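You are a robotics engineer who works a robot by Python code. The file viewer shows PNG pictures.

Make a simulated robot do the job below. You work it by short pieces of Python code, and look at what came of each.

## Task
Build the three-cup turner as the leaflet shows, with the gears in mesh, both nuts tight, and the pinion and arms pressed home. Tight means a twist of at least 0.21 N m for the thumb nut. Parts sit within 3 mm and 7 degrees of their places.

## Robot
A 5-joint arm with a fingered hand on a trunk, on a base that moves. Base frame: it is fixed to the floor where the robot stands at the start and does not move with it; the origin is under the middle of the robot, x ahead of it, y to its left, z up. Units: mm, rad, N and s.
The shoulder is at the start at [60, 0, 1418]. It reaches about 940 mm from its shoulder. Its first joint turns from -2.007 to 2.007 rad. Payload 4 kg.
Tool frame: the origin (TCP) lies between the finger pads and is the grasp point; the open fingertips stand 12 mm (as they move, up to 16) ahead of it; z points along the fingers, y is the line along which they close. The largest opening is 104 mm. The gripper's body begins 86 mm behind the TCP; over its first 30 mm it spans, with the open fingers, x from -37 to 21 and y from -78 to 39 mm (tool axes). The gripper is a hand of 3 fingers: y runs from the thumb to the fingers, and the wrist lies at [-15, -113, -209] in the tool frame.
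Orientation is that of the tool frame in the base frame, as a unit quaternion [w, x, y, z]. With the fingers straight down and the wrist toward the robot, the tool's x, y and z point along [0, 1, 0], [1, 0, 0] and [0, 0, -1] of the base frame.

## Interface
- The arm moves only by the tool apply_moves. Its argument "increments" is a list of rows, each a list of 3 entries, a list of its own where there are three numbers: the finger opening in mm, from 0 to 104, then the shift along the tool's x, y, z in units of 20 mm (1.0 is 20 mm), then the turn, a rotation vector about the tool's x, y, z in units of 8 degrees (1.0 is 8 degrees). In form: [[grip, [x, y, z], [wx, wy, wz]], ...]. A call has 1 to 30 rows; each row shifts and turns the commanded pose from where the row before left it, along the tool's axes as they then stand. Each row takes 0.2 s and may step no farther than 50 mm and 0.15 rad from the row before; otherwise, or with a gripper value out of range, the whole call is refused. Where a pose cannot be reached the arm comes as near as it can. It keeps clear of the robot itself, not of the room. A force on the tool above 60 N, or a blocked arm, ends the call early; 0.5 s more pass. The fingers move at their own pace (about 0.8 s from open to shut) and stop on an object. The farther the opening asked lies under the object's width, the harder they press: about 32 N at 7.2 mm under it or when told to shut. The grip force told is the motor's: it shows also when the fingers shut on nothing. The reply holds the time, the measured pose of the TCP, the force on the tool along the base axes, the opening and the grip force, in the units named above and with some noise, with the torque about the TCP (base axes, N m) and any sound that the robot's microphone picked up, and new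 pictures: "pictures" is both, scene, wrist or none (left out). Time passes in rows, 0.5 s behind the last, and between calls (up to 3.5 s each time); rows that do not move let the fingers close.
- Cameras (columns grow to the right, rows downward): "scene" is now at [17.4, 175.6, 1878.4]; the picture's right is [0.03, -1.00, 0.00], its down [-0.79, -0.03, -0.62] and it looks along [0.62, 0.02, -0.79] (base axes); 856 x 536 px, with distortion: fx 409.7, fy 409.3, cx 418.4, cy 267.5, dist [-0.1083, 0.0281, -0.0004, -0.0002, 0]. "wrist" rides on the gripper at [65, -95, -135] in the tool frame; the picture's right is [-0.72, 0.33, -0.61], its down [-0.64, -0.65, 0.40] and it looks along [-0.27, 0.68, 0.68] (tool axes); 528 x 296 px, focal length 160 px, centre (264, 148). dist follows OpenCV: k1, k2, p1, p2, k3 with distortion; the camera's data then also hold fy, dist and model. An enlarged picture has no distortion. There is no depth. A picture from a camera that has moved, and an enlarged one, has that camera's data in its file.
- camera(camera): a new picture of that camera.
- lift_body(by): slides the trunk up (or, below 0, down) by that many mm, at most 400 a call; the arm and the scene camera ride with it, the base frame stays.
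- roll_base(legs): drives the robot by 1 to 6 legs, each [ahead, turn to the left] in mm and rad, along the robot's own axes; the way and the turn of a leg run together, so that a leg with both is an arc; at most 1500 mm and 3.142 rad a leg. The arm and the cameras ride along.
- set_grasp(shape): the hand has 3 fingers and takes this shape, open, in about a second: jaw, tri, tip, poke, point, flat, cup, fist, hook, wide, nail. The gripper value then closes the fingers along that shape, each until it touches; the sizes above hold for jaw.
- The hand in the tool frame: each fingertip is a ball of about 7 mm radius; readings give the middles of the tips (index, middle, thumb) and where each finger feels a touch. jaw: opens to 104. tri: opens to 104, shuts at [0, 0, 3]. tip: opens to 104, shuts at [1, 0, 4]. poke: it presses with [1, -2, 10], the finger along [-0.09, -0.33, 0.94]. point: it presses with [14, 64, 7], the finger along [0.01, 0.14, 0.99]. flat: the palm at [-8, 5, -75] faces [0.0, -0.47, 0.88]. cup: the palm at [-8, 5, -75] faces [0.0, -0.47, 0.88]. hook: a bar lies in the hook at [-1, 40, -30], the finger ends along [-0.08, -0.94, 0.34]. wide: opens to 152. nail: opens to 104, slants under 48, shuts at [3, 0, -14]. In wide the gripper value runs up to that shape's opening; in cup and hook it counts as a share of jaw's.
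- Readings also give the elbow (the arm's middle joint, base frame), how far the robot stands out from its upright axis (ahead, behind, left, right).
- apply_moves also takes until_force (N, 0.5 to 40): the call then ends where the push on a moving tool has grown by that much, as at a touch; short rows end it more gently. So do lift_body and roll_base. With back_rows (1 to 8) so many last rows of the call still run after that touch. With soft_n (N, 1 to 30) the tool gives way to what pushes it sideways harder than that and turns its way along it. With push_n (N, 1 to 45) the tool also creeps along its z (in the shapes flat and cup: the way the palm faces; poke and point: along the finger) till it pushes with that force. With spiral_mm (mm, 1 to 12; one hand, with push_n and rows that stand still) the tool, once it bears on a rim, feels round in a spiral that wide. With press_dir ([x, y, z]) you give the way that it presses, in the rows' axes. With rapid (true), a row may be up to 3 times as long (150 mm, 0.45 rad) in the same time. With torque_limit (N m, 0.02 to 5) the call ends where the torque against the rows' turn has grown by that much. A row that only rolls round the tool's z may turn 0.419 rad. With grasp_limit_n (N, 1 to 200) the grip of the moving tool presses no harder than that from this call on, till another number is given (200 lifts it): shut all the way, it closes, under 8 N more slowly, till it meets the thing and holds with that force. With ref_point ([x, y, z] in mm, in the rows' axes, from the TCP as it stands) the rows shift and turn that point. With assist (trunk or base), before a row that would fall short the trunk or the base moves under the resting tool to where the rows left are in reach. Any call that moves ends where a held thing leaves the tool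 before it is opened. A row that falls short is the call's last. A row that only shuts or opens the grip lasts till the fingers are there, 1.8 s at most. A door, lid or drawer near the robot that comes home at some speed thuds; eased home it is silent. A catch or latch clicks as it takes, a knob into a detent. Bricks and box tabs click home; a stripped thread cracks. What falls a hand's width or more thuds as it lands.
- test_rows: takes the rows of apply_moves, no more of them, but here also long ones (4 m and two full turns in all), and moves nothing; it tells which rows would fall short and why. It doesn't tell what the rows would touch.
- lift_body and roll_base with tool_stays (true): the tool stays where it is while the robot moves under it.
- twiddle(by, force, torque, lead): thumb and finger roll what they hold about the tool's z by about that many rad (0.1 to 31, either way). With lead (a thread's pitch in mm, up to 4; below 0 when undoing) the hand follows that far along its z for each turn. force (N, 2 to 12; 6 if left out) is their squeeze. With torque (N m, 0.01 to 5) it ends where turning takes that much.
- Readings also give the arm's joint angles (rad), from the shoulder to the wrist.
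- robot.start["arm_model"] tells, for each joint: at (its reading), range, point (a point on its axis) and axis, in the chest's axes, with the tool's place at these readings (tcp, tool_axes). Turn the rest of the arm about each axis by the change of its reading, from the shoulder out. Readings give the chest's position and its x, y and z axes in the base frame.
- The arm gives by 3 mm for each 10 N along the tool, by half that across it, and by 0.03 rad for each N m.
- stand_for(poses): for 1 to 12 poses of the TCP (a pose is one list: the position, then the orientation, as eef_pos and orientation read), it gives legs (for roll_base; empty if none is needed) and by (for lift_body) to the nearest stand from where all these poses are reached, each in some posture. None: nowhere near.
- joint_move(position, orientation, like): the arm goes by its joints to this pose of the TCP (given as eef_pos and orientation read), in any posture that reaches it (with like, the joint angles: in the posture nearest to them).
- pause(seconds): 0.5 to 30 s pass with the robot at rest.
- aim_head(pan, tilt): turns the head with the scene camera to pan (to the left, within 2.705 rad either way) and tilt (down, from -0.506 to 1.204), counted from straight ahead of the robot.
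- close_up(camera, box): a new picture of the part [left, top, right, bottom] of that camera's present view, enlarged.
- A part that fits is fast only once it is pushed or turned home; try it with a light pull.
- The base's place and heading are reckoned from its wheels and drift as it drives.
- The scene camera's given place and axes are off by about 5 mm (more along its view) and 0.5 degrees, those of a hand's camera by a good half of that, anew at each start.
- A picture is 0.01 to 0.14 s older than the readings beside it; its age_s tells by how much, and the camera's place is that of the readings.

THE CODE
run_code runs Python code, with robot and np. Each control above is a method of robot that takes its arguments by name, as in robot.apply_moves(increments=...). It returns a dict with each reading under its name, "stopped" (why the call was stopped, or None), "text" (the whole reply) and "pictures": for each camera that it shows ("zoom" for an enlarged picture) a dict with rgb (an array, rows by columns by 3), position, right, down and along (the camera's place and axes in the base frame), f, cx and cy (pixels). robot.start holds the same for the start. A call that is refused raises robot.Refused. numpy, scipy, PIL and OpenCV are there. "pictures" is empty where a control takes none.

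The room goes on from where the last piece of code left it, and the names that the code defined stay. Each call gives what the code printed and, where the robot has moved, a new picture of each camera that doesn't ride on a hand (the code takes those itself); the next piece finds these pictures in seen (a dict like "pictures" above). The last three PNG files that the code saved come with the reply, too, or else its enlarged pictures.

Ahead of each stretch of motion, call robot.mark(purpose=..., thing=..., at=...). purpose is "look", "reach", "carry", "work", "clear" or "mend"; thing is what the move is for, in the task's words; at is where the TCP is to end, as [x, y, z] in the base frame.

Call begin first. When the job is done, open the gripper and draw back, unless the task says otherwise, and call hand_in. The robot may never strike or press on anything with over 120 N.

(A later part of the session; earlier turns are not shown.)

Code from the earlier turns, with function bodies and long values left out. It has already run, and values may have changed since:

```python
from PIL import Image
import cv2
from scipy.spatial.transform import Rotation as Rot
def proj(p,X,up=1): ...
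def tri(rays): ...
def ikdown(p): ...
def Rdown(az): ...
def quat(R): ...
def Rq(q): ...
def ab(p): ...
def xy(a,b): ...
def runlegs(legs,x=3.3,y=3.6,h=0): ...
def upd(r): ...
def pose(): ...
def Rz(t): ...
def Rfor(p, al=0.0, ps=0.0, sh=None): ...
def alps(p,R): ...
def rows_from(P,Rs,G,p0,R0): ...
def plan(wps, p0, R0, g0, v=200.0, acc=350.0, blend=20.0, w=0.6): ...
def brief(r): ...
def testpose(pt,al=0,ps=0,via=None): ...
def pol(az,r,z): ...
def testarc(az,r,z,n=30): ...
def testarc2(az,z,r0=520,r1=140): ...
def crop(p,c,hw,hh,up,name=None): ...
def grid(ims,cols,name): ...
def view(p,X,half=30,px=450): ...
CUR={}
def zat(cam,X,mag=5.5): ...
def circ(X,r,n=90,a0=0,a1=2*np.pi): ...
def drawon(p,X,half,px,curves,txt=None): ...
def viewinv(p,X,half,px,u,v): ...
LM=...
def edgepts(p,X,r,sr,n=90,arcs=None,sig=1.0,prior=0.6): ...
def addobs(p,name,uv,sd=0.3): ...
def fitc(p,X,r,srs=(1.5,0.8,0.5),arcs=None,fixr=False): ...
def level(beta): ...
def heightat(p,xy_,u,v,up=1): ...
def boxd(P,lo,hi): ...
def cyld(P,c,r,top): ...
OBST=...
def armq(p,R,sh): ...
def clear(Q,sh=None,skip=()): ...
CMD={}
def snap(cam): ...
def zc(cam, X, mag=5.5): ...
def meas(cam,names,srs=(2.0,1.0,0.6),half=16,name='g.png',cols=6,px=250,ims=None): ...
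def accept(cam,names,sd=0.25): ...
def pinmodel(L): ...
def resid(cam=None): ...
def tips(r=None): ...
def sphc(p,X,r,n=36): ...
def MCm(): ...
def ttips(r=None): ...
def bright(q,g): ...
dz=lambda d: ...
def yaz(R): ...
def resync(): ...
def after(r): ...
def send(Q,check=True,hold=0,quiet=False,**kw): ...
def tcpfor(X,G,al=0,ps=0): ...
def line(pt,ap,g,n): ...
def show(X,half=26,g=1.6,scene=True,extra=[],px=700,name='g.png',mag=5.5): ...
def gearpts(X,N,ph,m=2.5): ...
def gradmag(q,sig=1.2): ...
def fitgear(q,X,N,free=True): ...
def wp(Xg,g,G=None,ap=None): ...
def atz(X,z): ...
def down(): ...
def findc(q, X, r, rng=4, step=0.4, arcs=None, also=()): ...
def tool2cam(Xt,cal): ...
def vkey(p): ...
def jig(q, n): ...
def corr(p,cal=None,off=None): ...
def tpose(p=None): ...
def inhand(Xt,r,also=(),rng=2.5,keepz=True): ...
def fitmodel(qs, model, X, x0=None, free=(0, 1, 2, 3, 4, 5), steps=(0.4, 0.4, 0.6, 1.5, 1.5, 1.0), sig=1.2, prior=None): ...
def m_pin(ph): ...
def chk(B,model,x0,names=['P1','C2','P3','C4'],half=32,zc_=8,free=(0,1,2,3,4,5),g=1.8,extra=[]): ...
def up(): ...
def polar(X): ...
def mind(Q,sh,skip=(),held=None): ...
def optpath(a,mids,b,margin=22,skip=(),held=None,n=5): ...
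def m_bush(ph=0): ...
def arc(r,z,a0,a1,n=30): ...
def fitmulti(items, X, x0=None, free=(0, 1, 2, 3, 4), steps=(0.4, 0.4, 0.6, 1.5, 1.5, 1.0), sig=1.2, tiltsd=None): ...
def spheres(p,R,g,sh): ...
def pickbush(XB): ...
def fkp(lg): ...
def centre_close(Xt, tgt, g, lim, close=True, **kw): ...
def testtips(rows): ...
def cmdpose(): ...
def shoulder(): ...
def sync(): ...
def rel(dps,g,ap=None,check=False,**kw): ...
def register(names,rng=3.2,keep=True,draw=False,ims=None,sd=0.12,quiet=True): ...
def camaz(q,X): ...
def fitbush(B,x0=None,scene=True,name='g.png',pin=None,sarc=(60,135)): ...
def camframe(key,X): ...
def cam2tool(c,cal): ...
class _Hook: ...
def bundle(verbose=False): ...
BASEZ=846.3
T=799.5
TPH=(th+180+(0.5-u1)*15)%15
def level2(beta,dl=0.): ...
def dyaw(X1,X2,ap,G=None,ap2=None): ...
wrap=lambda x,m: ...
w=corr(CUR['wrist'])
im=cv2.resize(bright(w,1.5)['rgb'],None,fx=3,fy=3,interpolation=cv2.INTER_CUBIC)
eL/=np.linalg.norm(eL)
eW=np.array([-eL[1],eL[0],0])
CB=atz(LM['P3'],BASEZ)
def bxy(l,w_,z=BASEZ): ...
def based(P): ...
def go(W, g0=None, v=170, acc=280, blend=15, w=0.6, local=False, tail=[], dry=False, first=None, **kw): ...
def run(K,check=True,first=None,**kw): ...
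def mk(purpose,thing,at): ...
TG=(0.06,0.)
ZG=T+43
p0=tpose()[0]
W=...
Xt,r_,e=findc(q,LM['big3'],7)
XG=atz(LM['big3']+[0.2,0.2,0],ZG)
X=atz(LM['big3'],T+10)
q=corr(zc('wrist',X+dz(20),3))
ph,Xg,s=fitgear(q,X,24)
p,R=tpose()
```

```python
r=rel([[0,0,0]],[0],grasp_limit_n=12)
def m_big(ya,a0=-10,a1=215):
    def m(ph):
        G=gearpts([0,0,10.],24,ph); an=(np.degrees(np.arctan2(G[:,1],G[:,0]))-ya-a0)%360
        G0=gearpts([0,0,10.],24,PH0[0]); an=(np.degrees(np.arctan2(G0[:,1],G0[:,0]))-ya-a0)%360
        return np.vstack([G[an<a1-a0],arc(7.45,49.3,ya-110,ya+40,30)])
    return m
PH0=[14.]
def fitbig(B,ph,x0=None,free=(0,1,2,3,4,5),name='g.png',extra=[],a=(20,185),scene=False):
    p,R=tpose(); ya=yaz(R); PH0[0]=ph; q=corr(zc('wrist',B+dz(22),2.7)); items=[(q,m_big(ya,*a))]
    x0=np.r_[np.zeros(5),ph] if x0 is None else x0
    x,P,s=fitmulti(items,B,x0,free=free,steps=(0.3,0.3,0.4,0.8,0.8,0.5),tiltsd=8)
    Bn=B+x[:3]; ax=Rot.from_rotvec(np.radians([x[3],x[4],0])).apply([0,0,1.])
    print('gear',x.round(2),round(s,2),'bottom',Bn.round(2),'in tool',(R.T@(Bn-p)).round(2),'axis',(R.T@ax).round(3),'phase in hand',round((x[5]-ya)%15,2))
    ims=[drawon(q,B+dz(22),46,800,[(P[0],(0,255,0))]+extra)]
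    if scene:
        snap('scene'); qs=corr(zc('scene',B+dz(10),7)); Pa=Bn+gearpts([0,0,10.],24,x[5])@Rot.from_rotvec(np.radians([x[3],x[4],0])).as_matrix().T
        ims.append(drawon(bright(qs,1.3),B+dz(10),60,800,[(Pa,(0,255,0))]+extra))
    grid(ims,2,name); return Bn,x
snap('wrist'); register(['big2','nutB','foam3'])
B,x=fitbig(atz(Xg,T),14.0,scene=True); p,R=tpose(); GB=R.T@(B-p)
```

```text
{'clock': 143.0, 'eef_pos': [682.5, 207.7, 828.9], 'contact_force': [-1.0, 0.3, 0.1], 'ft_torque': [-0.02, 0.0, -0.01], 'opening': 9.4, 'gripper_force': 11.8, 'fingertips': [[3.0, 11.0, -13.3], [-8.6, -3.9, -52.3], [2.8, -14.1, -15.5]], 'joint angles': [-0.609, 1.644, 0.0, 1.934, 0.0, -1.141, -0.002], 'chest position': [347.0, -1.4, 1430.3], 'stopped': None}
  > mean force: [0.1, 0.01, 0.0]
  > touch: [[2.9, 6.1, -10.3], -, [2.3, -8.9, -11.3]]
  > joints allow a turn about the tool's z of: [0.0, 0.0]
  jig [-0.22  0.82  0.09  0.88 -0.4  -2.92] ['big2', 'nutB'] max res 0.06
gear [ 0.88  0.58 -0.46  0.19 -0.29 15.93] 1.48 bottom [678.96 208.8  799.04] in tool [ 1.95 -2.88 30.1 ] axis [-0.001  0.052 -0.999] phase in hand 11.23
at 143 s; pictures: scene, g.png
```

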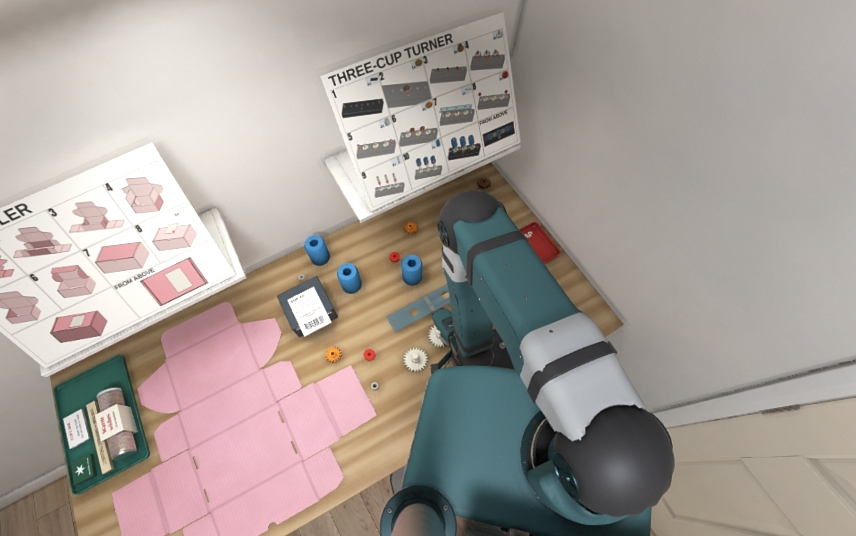

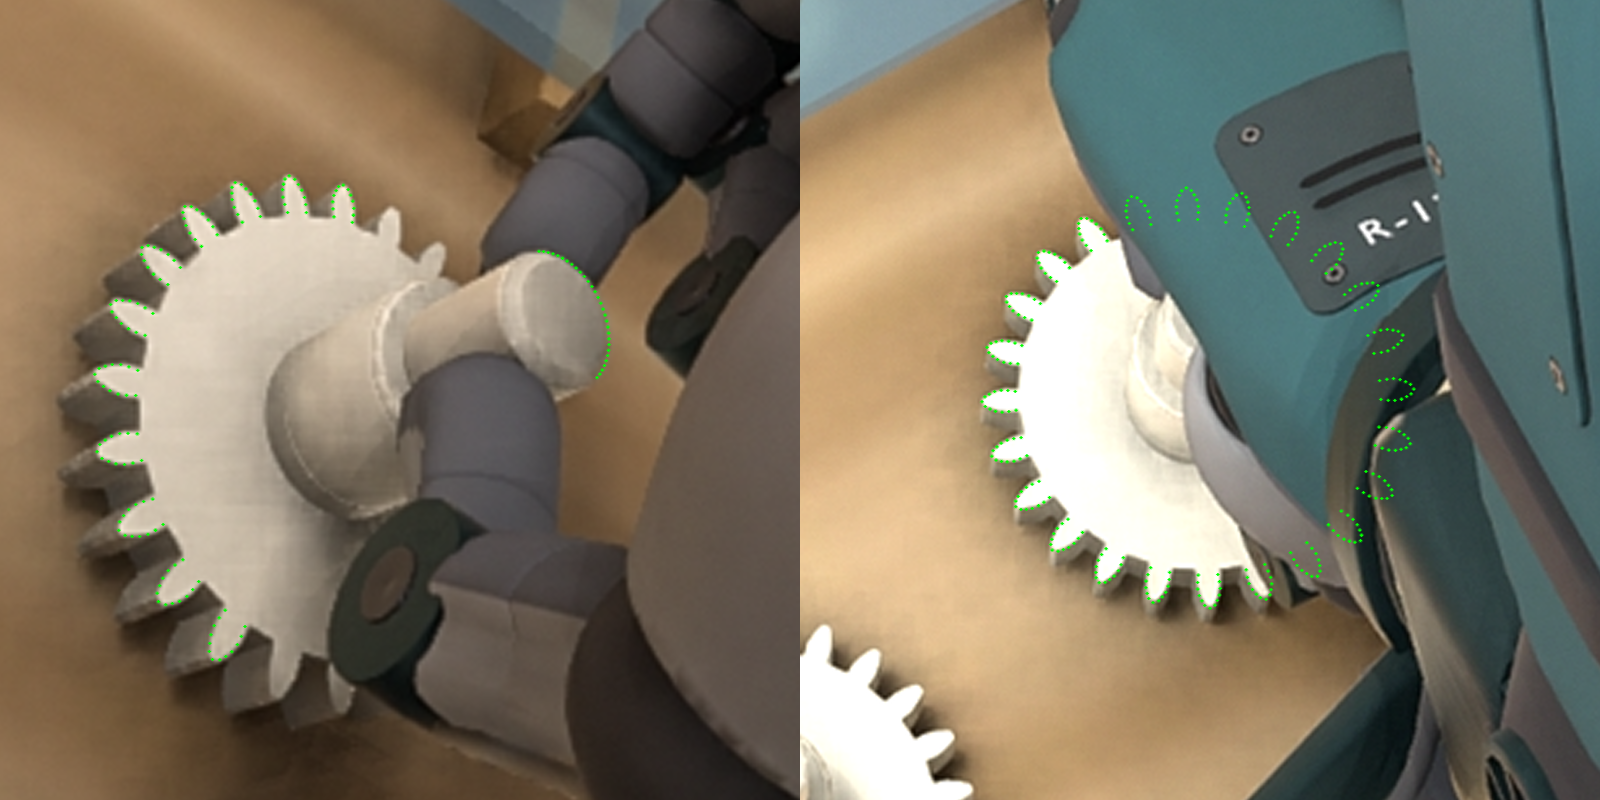

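```python
def ap_for(phase_now,Xto,G,target,dl=0.06,b0=0.,lim=3.):
    # the lean at the goal that brings the held gear's teeth to the wanted phase
    p,R=tpose(); best=None
    for b in np.arange(b0-lim,b0+lim+.01,0.05):
        ap=level2(np.radians(b),dl); R2=Rfor(tcpfor(Xto,G,*ap),*ap); e=wrap(phase_now+yaz(R2)-yaz(R)-target[0],target[1])
        if best is None or abs(e)<abs(best[0]): best=(e,b,ap)
    print('lean',round(best[1],2),'phase left',round(best[0],2)); return best[2]
H=atz(LM['P3'],868); apx=ap_for(x[5],H,GB,(TPH,15))
for k in ['big3']: OBST.pop(k,None)
W=[wp(atz(B,850),0,G=GB,ap=TG),wp(np.array([684,170,880]),0,G=GB,ap=TG),wp(H+[-2,14,14],0,G=GB,ap=apx),wp(H,0,G=GB,ap=apx)]
mk('carry','big gear',wp(atz(H,849.3),0,G=GB,ap=apx))
r=go(W,v=150,acc=240); TL=apx
snap('wrist'); register(['P0','P1','C2','P2','big2','big1'],quiet=False,draw=True)
p,R=tpose(); B,x=fitbig(p+R@GB,TPH,scene=True); print(B-LM['P3'])
```

```text
lean 0.8 phase left -0.02
13 ({'P0': (36.8, 0, 23), 'pinion': (44.9, 12, 16), 'base': (21.4, 0, 20)}, 362, 452)
{'clock': 146.0, 'eef_pos': [711.3, 6.3, 899.2], 'contact_force': [0.6, 0.9, 0.3], 'ft_torque': [-0.03, -0.02, 0.02], 'opening': 9.0, 'gripper_force': 11.9, 'fingertips': [[3.0, 11.0, -13.3], [-9.0, -2.8, -58.8], [2.8, -14.1, -15.5]], 'joint angles': [0.028, 1.499, 0.0, 2.222, 0.0, -1.286, 0.023], 'chest position': [346.9, -1.7, 1430.3], 'stopped': None}
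  > touch: [[1.7, 6.5, -11.2], -, [2.3, -9.2, -10.6]]
  > joints allow a turn about the tool's z of: [0.0, 0.0]
   seen [711.35   5.66 898.42] fk [711.71   5.2  898.49] cmd [711.13   5.78 898.19] tilt [ 0.8 -0.2  0.1]
  P1 [1.04 0.35] r 3.93 e 0.10 
  C2 [-0.09  0.16] r 8.00 e 0.02 
  P2 [-0.1   0.15] r 3.95 e 0.03 
  big1 [-0.42  0.11] r 7.37 e 0.05 REJECT
  drop P1
  jig [ 0.08 -0.14  0.06 -0.05  0.01  0.04] ['C2', 'P2'] max res 0.0
gear [-0.11  0.66  0.71  1.32 -1.03  8.87] 1.4 bottom [710.37   8.63 869.  ] in tool [ 2.62 -2.97 29.4 ] axis [-0.009  0.043 -0.999] phase in hand 11.54
[0.204 0.422 8.65 ]
at 146 s; pictures: scene, reg.png, g.png
```

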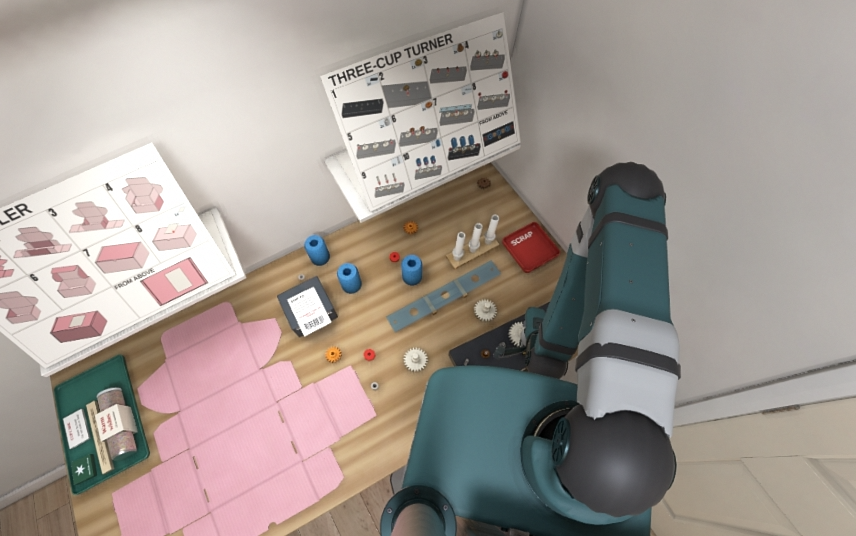

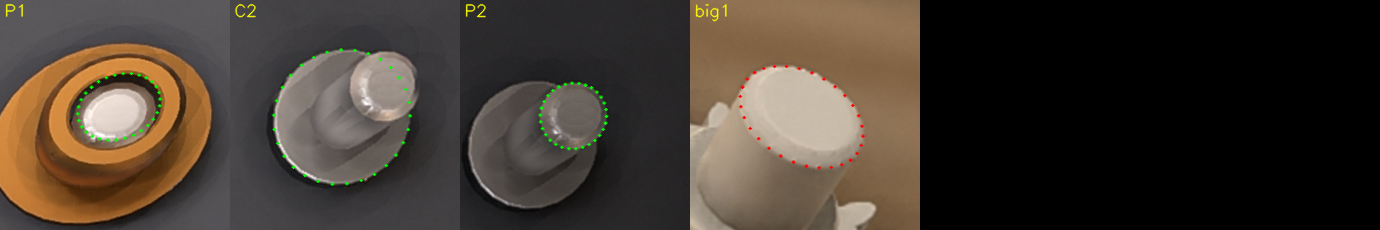

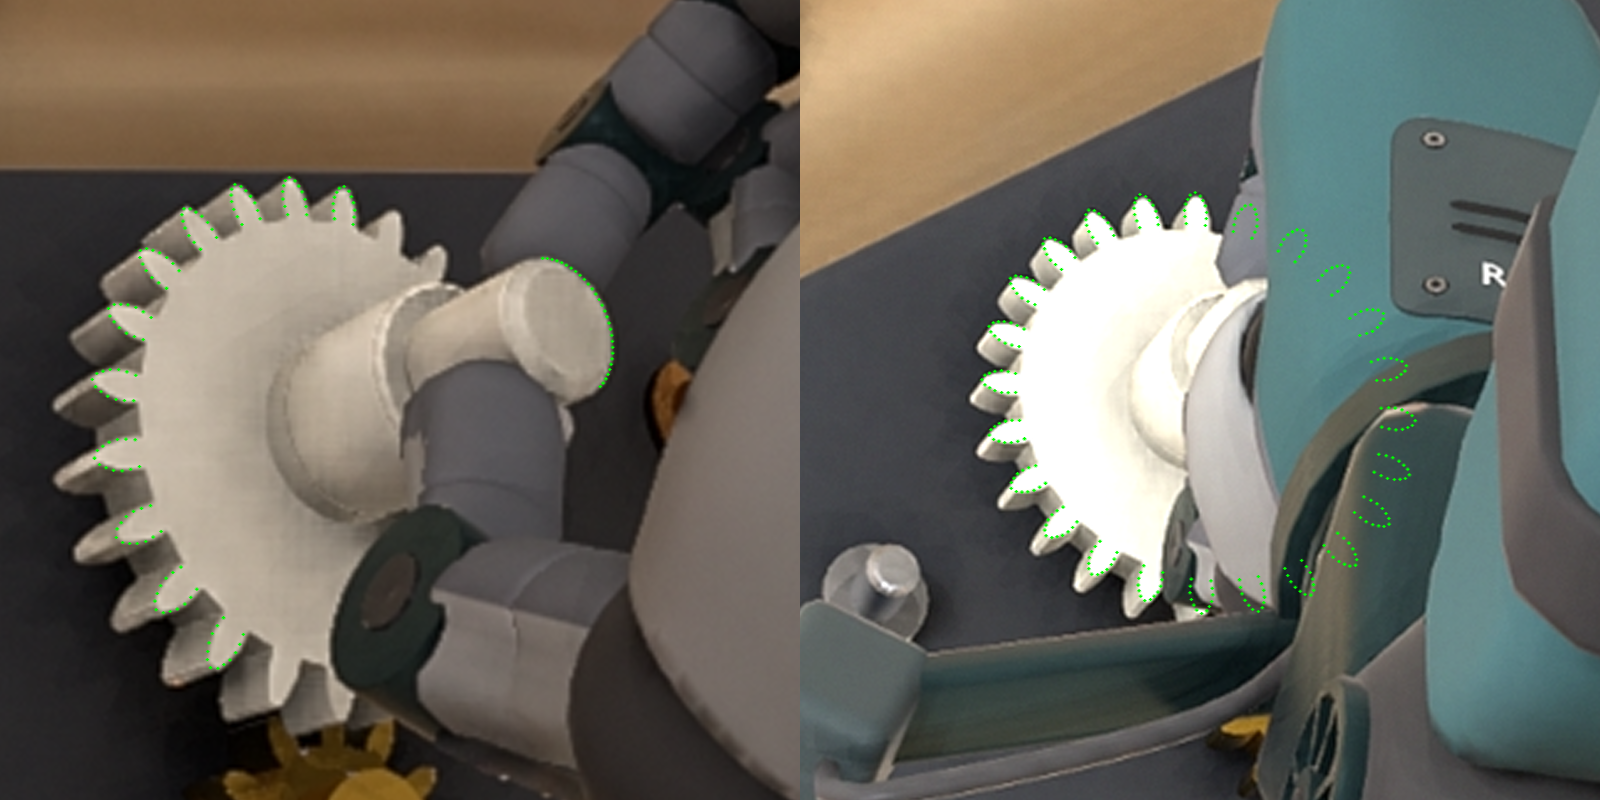

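```python
d=LM['P3']-B
r=rel([[d[0]/2,d[1]/2,-3],[d[0]/2,d[1]/2,-2.5]]+[[0,0,-1.5]]*4+[[0,0,-2.2]]*3+[[0,0,-1.5]]*2,0,until_force=5)
snap('wrist'); register(['C2','P2','P0'])
p,R=tpose(); B,x=fitbig(p+R@GB,TPH,scene=True); print(B-atz(LM['P3'],849.3))
```

```text
{'clock': 148.6, 'eef_pos': [711.7, 6.0, 877.0], 'contact_force': [1.7, -0.3, 2.9], 'ft_torque': [0.01, -0.01, -0.04], 'opening': 8.7, 'gripper_force': 12.2, 'fingertips': [[3.0, 11.5, -12.5], [-9.0, -2.8, -58.8], [2.8, -14.1, -15.5]], 'joint angles': [0.026, 1.56, 0.0, 2.159, 0.0, -1.285, 0.024], 'chest position': [346.9, -1.6, 1430.4], 'stopped': None}
  > touch: [[2.2, 6.5, -10.8], -, [1.8, -9.4, -11.6]]
  > joints allow a turn about the tool's z of: [0.0, 0.0]
   seen [709.47   6.29 877.67] fk [711.18   5.91 877.66] cmd [711.08   5.72 876.56] tilt [-0.2 -1.1 -1.2]
  jig [ 1.34 -0.35  0.54  0.02 -0.17 -0.03] ['C2', 'P2'] max res 0.02
gear [ 0.21 -0.08  0.47  0.28 -1.54  9.36] 1.48 bottom [710.1    8.27 848.49] in tool [ 1.89 -2.64 29.64] axis [ 0.008  0.035 -0.999] phase in hand 12.12
[-0.068  0.071 -0.809]
at 149 s; pictures: scene, g.png
```

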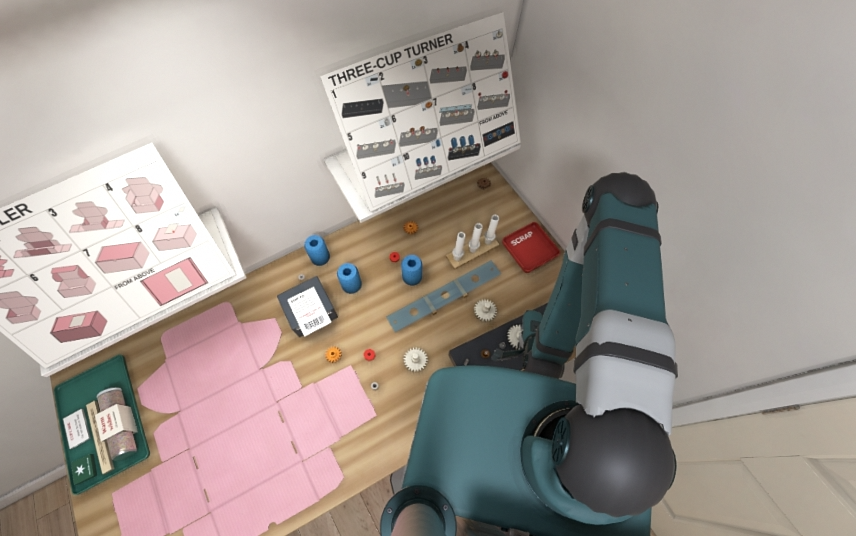

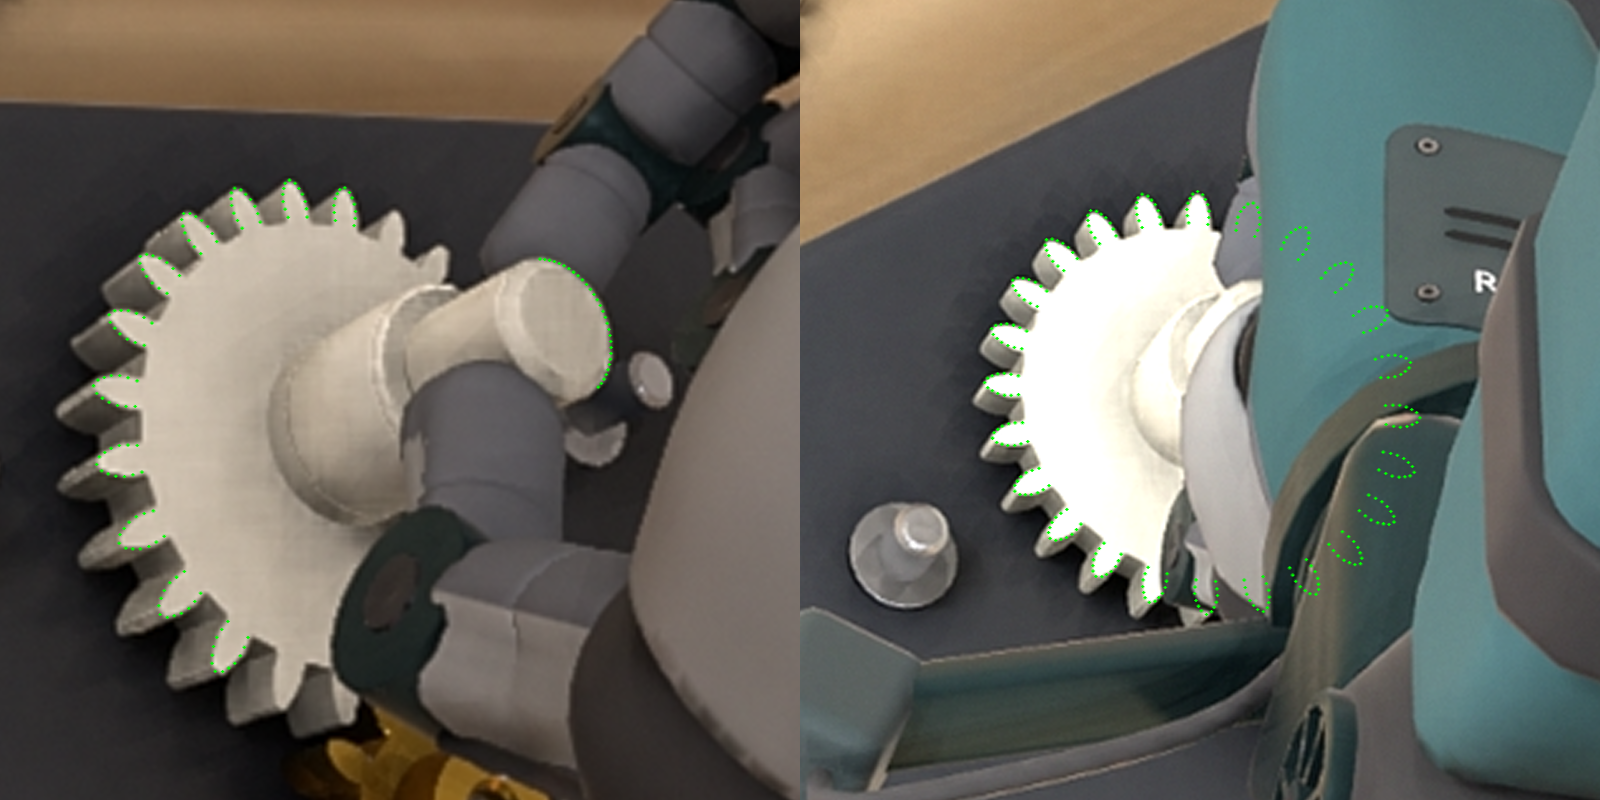

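```python
def addbig(P):
    c=LM[P].copy(); OBST['g'+P]=lambda Q,c=c:np.minimum(np.minimum(cyld(Q,c,7.5,899.5),cyld(Q,c,11,881.5)),cyld(Q,c,32.5,859.5))
addbig('P3')
p0=tpose()[0]; XG=atz(LM['big2']+[0.2,0.1,0],ZG)
W=[list(p0+[0,0,34])+list(TL)+[28],wp(np.array([665,135,925]),30,ap=TG),wp(atz(XG,895),30,ap=TG),wp(atz(XG,858),29,ap=TG)]
Q=go(W,first=25,dry=True)
def go2(W,Wslow,vs=45,first=None,v=170,acc=280,blend=15,tail=[],dry=False,**kw):
    # a flowing path that ends in a slow straight stretch
    pc,Rc=sync(); g0=CMD['g'] if first is None else first
    Q=plan([list(k) for k in W],pc,Rc,g0,v=v,acc=acc,blend=blend)
    if np.linalg.norm(Q[-1,:3]-Q[-2,:3])<vs*0.2: Q=np.vstack([Q[:-2],Q[-1:]])
    a=Q[-1]; b=np.array(Wslow,float); n=max(2,int(np.ceil(np.linalg.norm(b[:3]-a[:3])/(vs*0.2)))+1); t=np.linspace(0,1,n+1)[1:]; t=1-(1-t)**1.6
    Q=np.vstack([Q,a+(b-a)*t[:,None]])
    for g in tail: Q=np.vstack([Q,np.r_[Q[-1,:5],g]])
    print(len(Q),clear(Q))
    if dry:
        Rs=[Rfor(k[:3],k[3],k[4]) for k in Q]; print(robot.test_rows(increments=rows_from(Q[:30,:3],Rs[:30],Q[:30,5],pc,Rc))['text'].split('\n')[0]); return Q
    assert len(Q)+(first is not None)<=30
    return run(Q,first=first,**kw)
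mk('reach','big gear',wp(XG,30,ap=TG))
r=go2(W,wp(XG,27,ap=TG),vs=30,first=25); TL=TG
snap('wrist'); register(['nutB','spacerB','idlerB','foam3','foam2'],quiet=False)
B,x=fitbig(atz(LM['big2'],T),10.6,free=(0,1,5)); p,R=tpose(); print('axis in tool',(R.T@(atz(B,ZG)-p)).round(2))
X=atz(LM['P3'],859.3); snap('scene'); q=corr(zc('scene',X,7)); ph,Xg,s=fitgear(q,X,24); print('P3 gear',round(ph,2),(Xg-X).round(2),s)
Xp=atz(LM['PM'],859.3); ph2,Xg2,s=fitgear(q,Xp,12); print('pinion',round(ph2,2),(Xg2-Xp).round(2),s)
grid([drawon(q,X,70,800,[(gearpts(Xg,24,ph),(0,255,0)),(gearpts(Xg2,12,ph2),(255,0,0))])],1,'m.png')
```

```text
14 ({'big2': (1.9, 13, 15), 'P0': (29.6, 7, 17), 'pinion': (26.7, 0, 15), 'base': (39.2, 0, 15), 'gP3': (3.8, 0, 15)}, 357, 432)
every row is in reach
17 ({'big2': (-1.4, 16, 15), 'P0': (29.6, 7, 17), 'pinion': (26.7, 0, 15), 'base': (39.2, 0, 15), 'gP3': (3.8, 0, 15)}, 357, 446)
{'clock': 153.1, 'eef_pos': [600.8, 257.5, 827.8], 'contact_force': [-0.5, -0.3, 0.9], 'ft_torque': [-0.02, -0.03, 0.01], 'opening': 28.3, 'gripper_force': 0.0, 'fingertips': [[2.4, 20.9, -13.9], [-9.3, -2.5, -47.1], [1.8, -21.4, -15.8]], 'joint angles': [-0.878, 1.672, 0.0, 1.97, 0.0, -1.208, 0.0], 'chest position': [346.9, -1.3, 1430.3], 'stopped': None}
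  > joints allow a turn about the tool's z of: [0.0, 0.0]
   seen [600.12 255.78 829.46] fk [601.6  256.07 827.95] cmd [602.02 256.95 828.4 ] tilt [ 0.2 -1.  -0.7]
  nutB [-0.87 -0.18] r 4.29 e 0.05 
  spacerB [-1.19 -0.09] r 9.05 e 0.02 
  idlerB [-1.    0.42] r 9.06 e 0.02 
  foam3 [-2.21  3.85] r 11.33 e 0.12 REJECT
  foam2 [ 2.64 -3.22] r 11.40 e 0.14 REJECT
  jig [ 1.21  0.69 -0.49 -0.35 -1.1  -0.19] ['nutB', 'spacerB', 'idlerB'] max res 0.09
gear [ 1.02  0.23  0.    0.    0.   10.54] 1.69 bottom [599.6 257.1 799.5] in tool [ 1.79 -2.43 29.39] axis [-0.002  0.061 -0.998] phase in hand 5.29
axis in tool [  1.72   0.2  -13.53]
P3 gear 12.78 [ 0.03 -0.84  0.  ] 1.18
pinion 20.45 [0.06 0.13 0.  ] 1.16
at 153 s; pictures: scene, g.png, m.png
```

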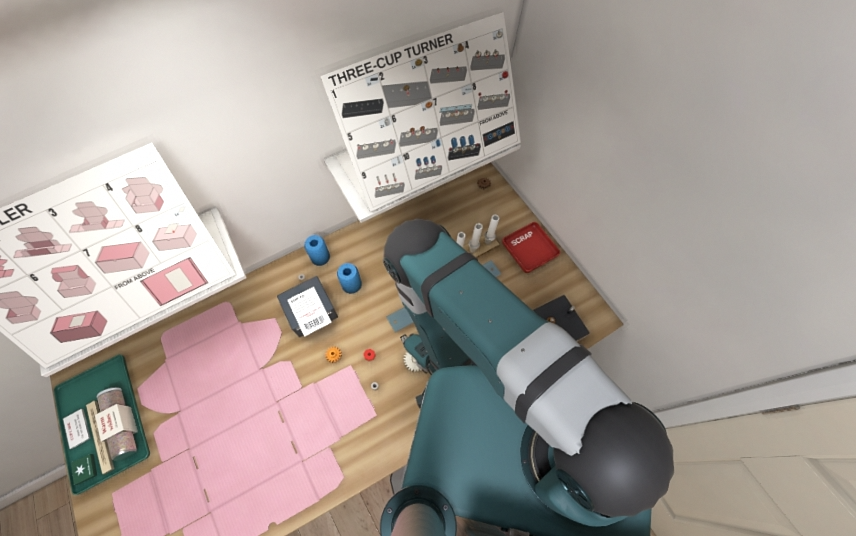

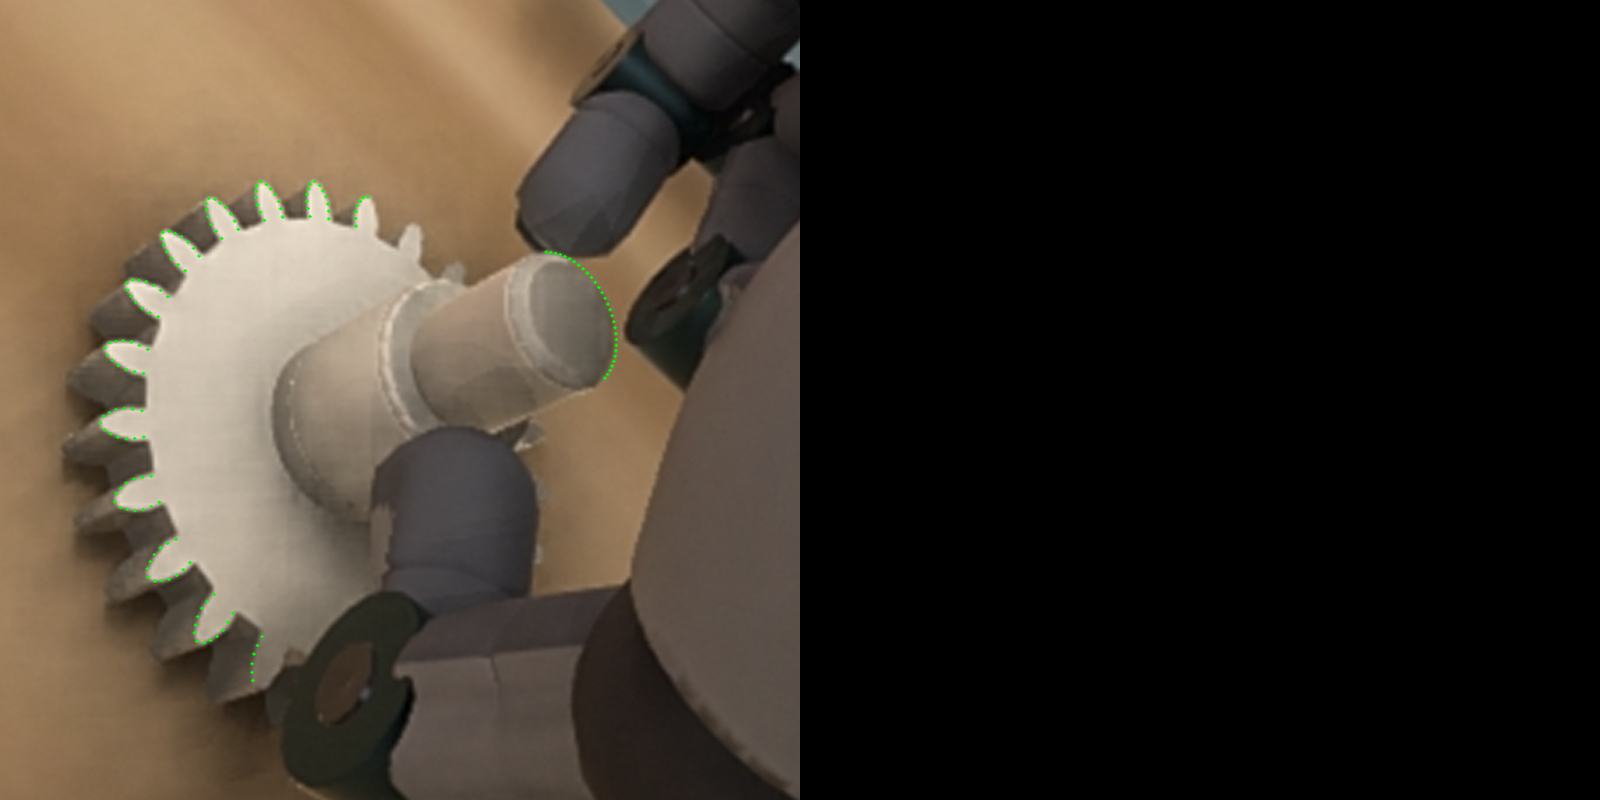

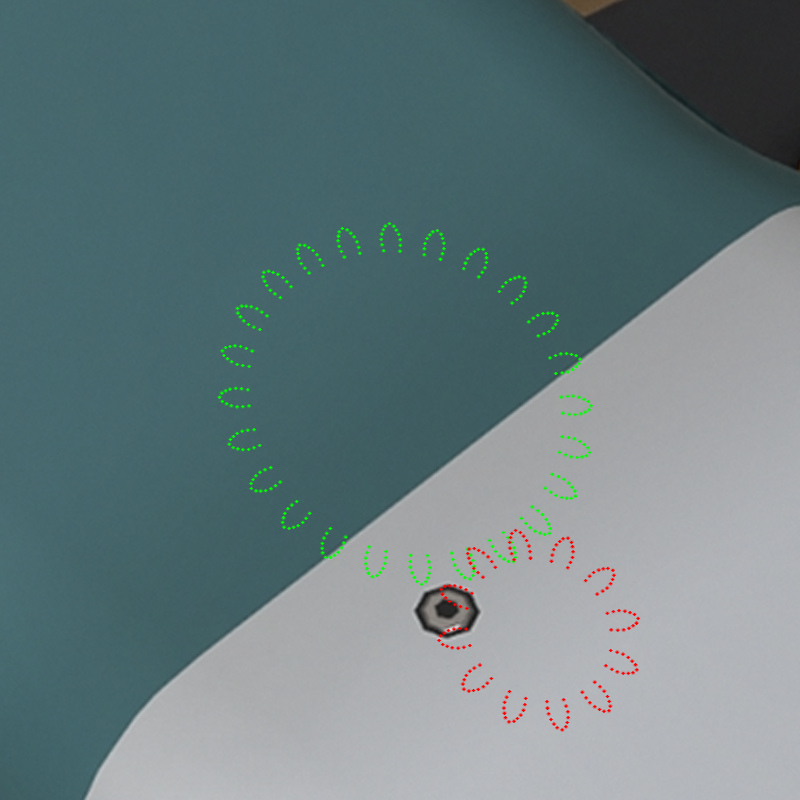

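```python
p,R=tpose(); d=atz(B,ZG)-(p+R@np.array([2.2,-1.2,-13.55])); d[2]=0; print(d)
r=rel([d,[0,0,0]],[24,0],grasp_limit_n=12)
snap('wrist'); register(['nutB','spacerB','idlerB'])
B,x=fitbig(B,11.5,scene=True); p,R=tpose(); GB=R.T@(B-p)
```

```text
[1.264 0.766 0.   ]
{'clock': 154.8, 'eef_pos': [603.1, 258.0, 828.4], 'contact_force': [1.4, 0.7, 1.6], 'ft_torque': [0.02, 0.01, 0.01], 'opening': 8.9, 'gripper_force': 12.1, 'fingertips': [[4.5, 10.9, -12.7], [-8.3, -2.4, -51.6], [3.6, -14.5, -14.8]], 'joint angles': [-0.876, 1.67, 0.0, 1.967, 0.0, -1.204, -0.002], 'chest position': [346.9, -1.4, 1430.3], 'stopped': None}
  > touch: [[2.4, 6.0, -10.4], -, [3.0, -8.8, -12.1]]
  > joints allow a turn about the tool's z of: [0.0, 0.0]
   seen [602.69 256.84 829.14] fk [603.43 257.1  828.07] cmd [603.49 257.31 828.67] tilt [-0.2 -1.8  0.3]
  jig [ 0.11  0.2  -0.53 -0.34 -1.15  0.64] ['nutB', 'spacerB', 'idlerB'] max res 0.07
gear [ 0.15  0.64  0.01  0.23 -0.36  8.51] 1.7 bottom [599.75 257.74 799.51] in tool [ 2.9  -3.22 28.96] axis [-0.     0.054 -0.999] phase in hand 3.31
at 155 s; pictures: scene, g.png
```

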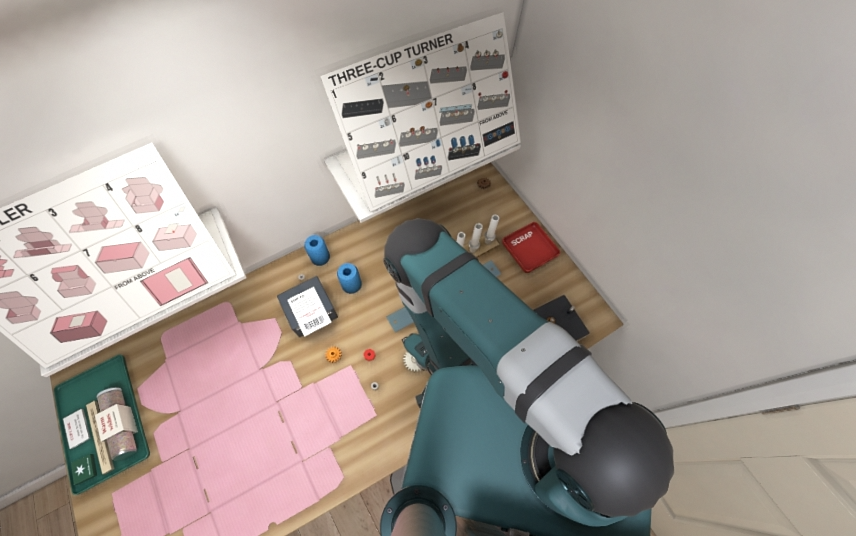

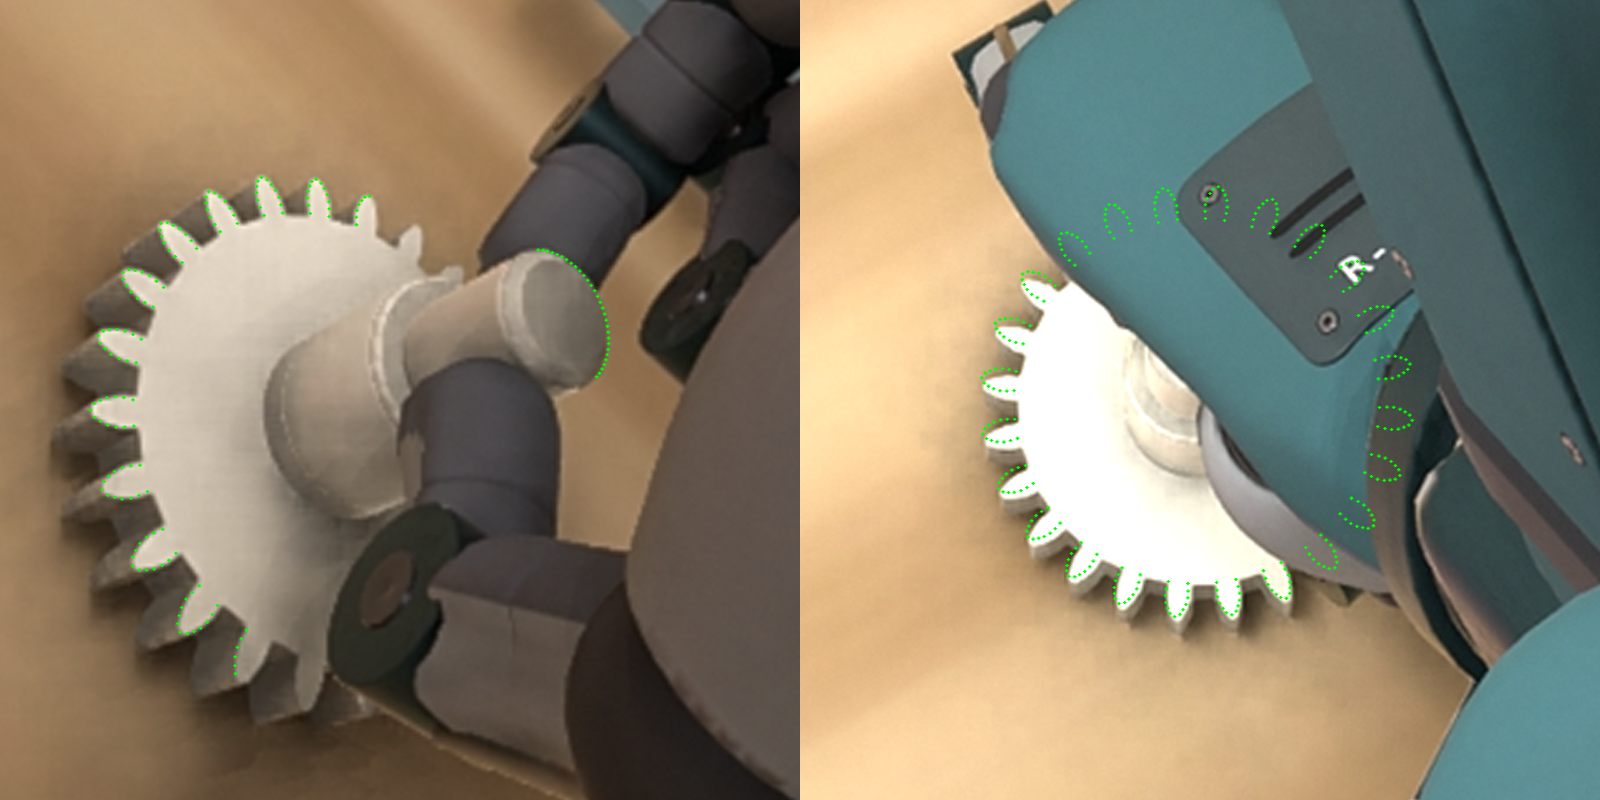

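```python
TPH=9.0
H=atz(LM['P1'],868); apx=ap_for(x[5],H,GB,(TPH,15),lim=1.3)
OBST.pop('big2',None)
W=[wp(atz(B,828),0,G=GB,ap=TG),wp(np.array([645,205,872]),0,G=GB,ap=TG),wp(np.array([664,128,884]),0,G=GB,ap=apx),wp(H+[2,4,12],0,G=GB,ap=apx),wp(H,0,G=GB,ap=apx)]
HG=[list(GB+[24*np.cos(a),24*np.sin(a),-6])+[9] for a in np.radians(range(0,360,30))]
Q=go(W,v=150,acc=240,dry=True); print(dict(zip(OBST,mind(Q[1:],shoulder(),held=HG).min(0).round(0))))
mk('carry','big gear',wp(atz(H,849.3),0,G=GB,ap=apx))
r=go(W,v=150,acc=240); TL=apx
snap('wrist'); register(['P0','C2','nutB','spacerB','big1'],quiet=False,draw=True)
p,R=tpose(); B,x=fitbig(p+R@GB,6.2,scene=True); print(B-LM['P1'])
X=atz(LM['P3'],859.3); z=zc('wrist',X,3); q=corr(z); ph,Xg,s=fitgear(q,X,24); print('P3 gear',round(ph,2),(Xg-X).round(2),s)
Xp=atz(LM['PM'],859.3); ph2,Xg2,s=fitgear(q,Xp,12); print('pinion',round(ph2,2),(Xg2-Xp).round(2),s)
grid([drawon(q,X,70,800,[(gearpts(Xg,24,ph),(0,255,0)),(gearpts(Xg2,12,ph2),(255,0,0))])],1,'m.png')
```

```text
lean -1.3 phase left -2.86
12 ({'P0': (40.2, 6, 20)}, 347, 442)
every row is in reach
{'shelf': np.float64(257.0), 'leaflet': np.float64(207.0), 'mshelf': np.float64(357.0), 'wall': np.float64(395.0), 'arm1': np.float64(212.0), 'arm2': np.float64(242.0), 'arm3': np.float64(278.0), 'foam1': np.float64(342.0), 'foam2': np.float64(209.0), 'foam3': np.float64(159.0), 'table': np.float64(38.0), 'big1': np.float64(86.0), 'P0': np.float64(14.0), 'P6': np.float64(221.0), 'box': np.float64(199.0), 'pinion': np.float64(61.0), 'base': np.float64(17.0), 'gP3': np.float64(38.0)}
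12 ({'P0': (40.2, 6, 20)}, 347, 442)
{'clock': 157.6, 'eef_pos': [647.4, 83.2, 896.4], 'contact_force': [1.0, -0.8, -0.4], 'ft_torque': [-0.02, 0.02, -0.01], 'opening': 8.2, 'gripper_force': 12.3, 'fingertips': [[3.1, 10.1, -13.2], [-8.6, -2.6, -59.1], [3.6, -14.5, -14.8]], 'joint angles': [-0.281, 1.59, 0.0, 2.286, 0.0, -1.438, -0.037], 'chest position': [347.0, -1.6, 1430.3], 'stopped': None}
  > touch: [[1.6, 5.3, -10.3], -, [1.7, -8.6, -11.9]]
  > joints allow a turn about the tool's z of: [0.0, 0.0]
   seen [645.8   82.72 897.12] fk [646.91  81.55 895.55] cmd [648.38  83.45 897.16] tilt [-0.6  2.2 -1.5]
  P0 [-0.04  0.91] r 4.02 e 0.06 
  C2 [-1.93  0.05] r 7.98 e 0.13 REJECT
  nutB [-0.23  2.57] r 4.32 e 0.07 
  big1 [1.69 1.  ] r 7.24 e 0.10 
  jig [ 0.58 -0.86 -1.06 -1.5   2.88 -1.04] ['P0', 'nutB', 'big1'] max res 0.06
gear [-0.3   0.08 -0.16 -0.78 -0.36  7.13] 1.48 bottom [643.77  83.56 866.82] in tool [ 3.07 -3.5  29.11] axis [-0.008  0.053 -0.999] phase in hand 4.45
[-2.52  -1.573  6.45 ]
P3 gear 10.41 [-1.69  3.86  0.  ] 1.25
pinion 26.37 [-0.04 -0.18  0.  ] 1.24
at 158 s; pictures: scene, reg.png, g.png, m.png
```

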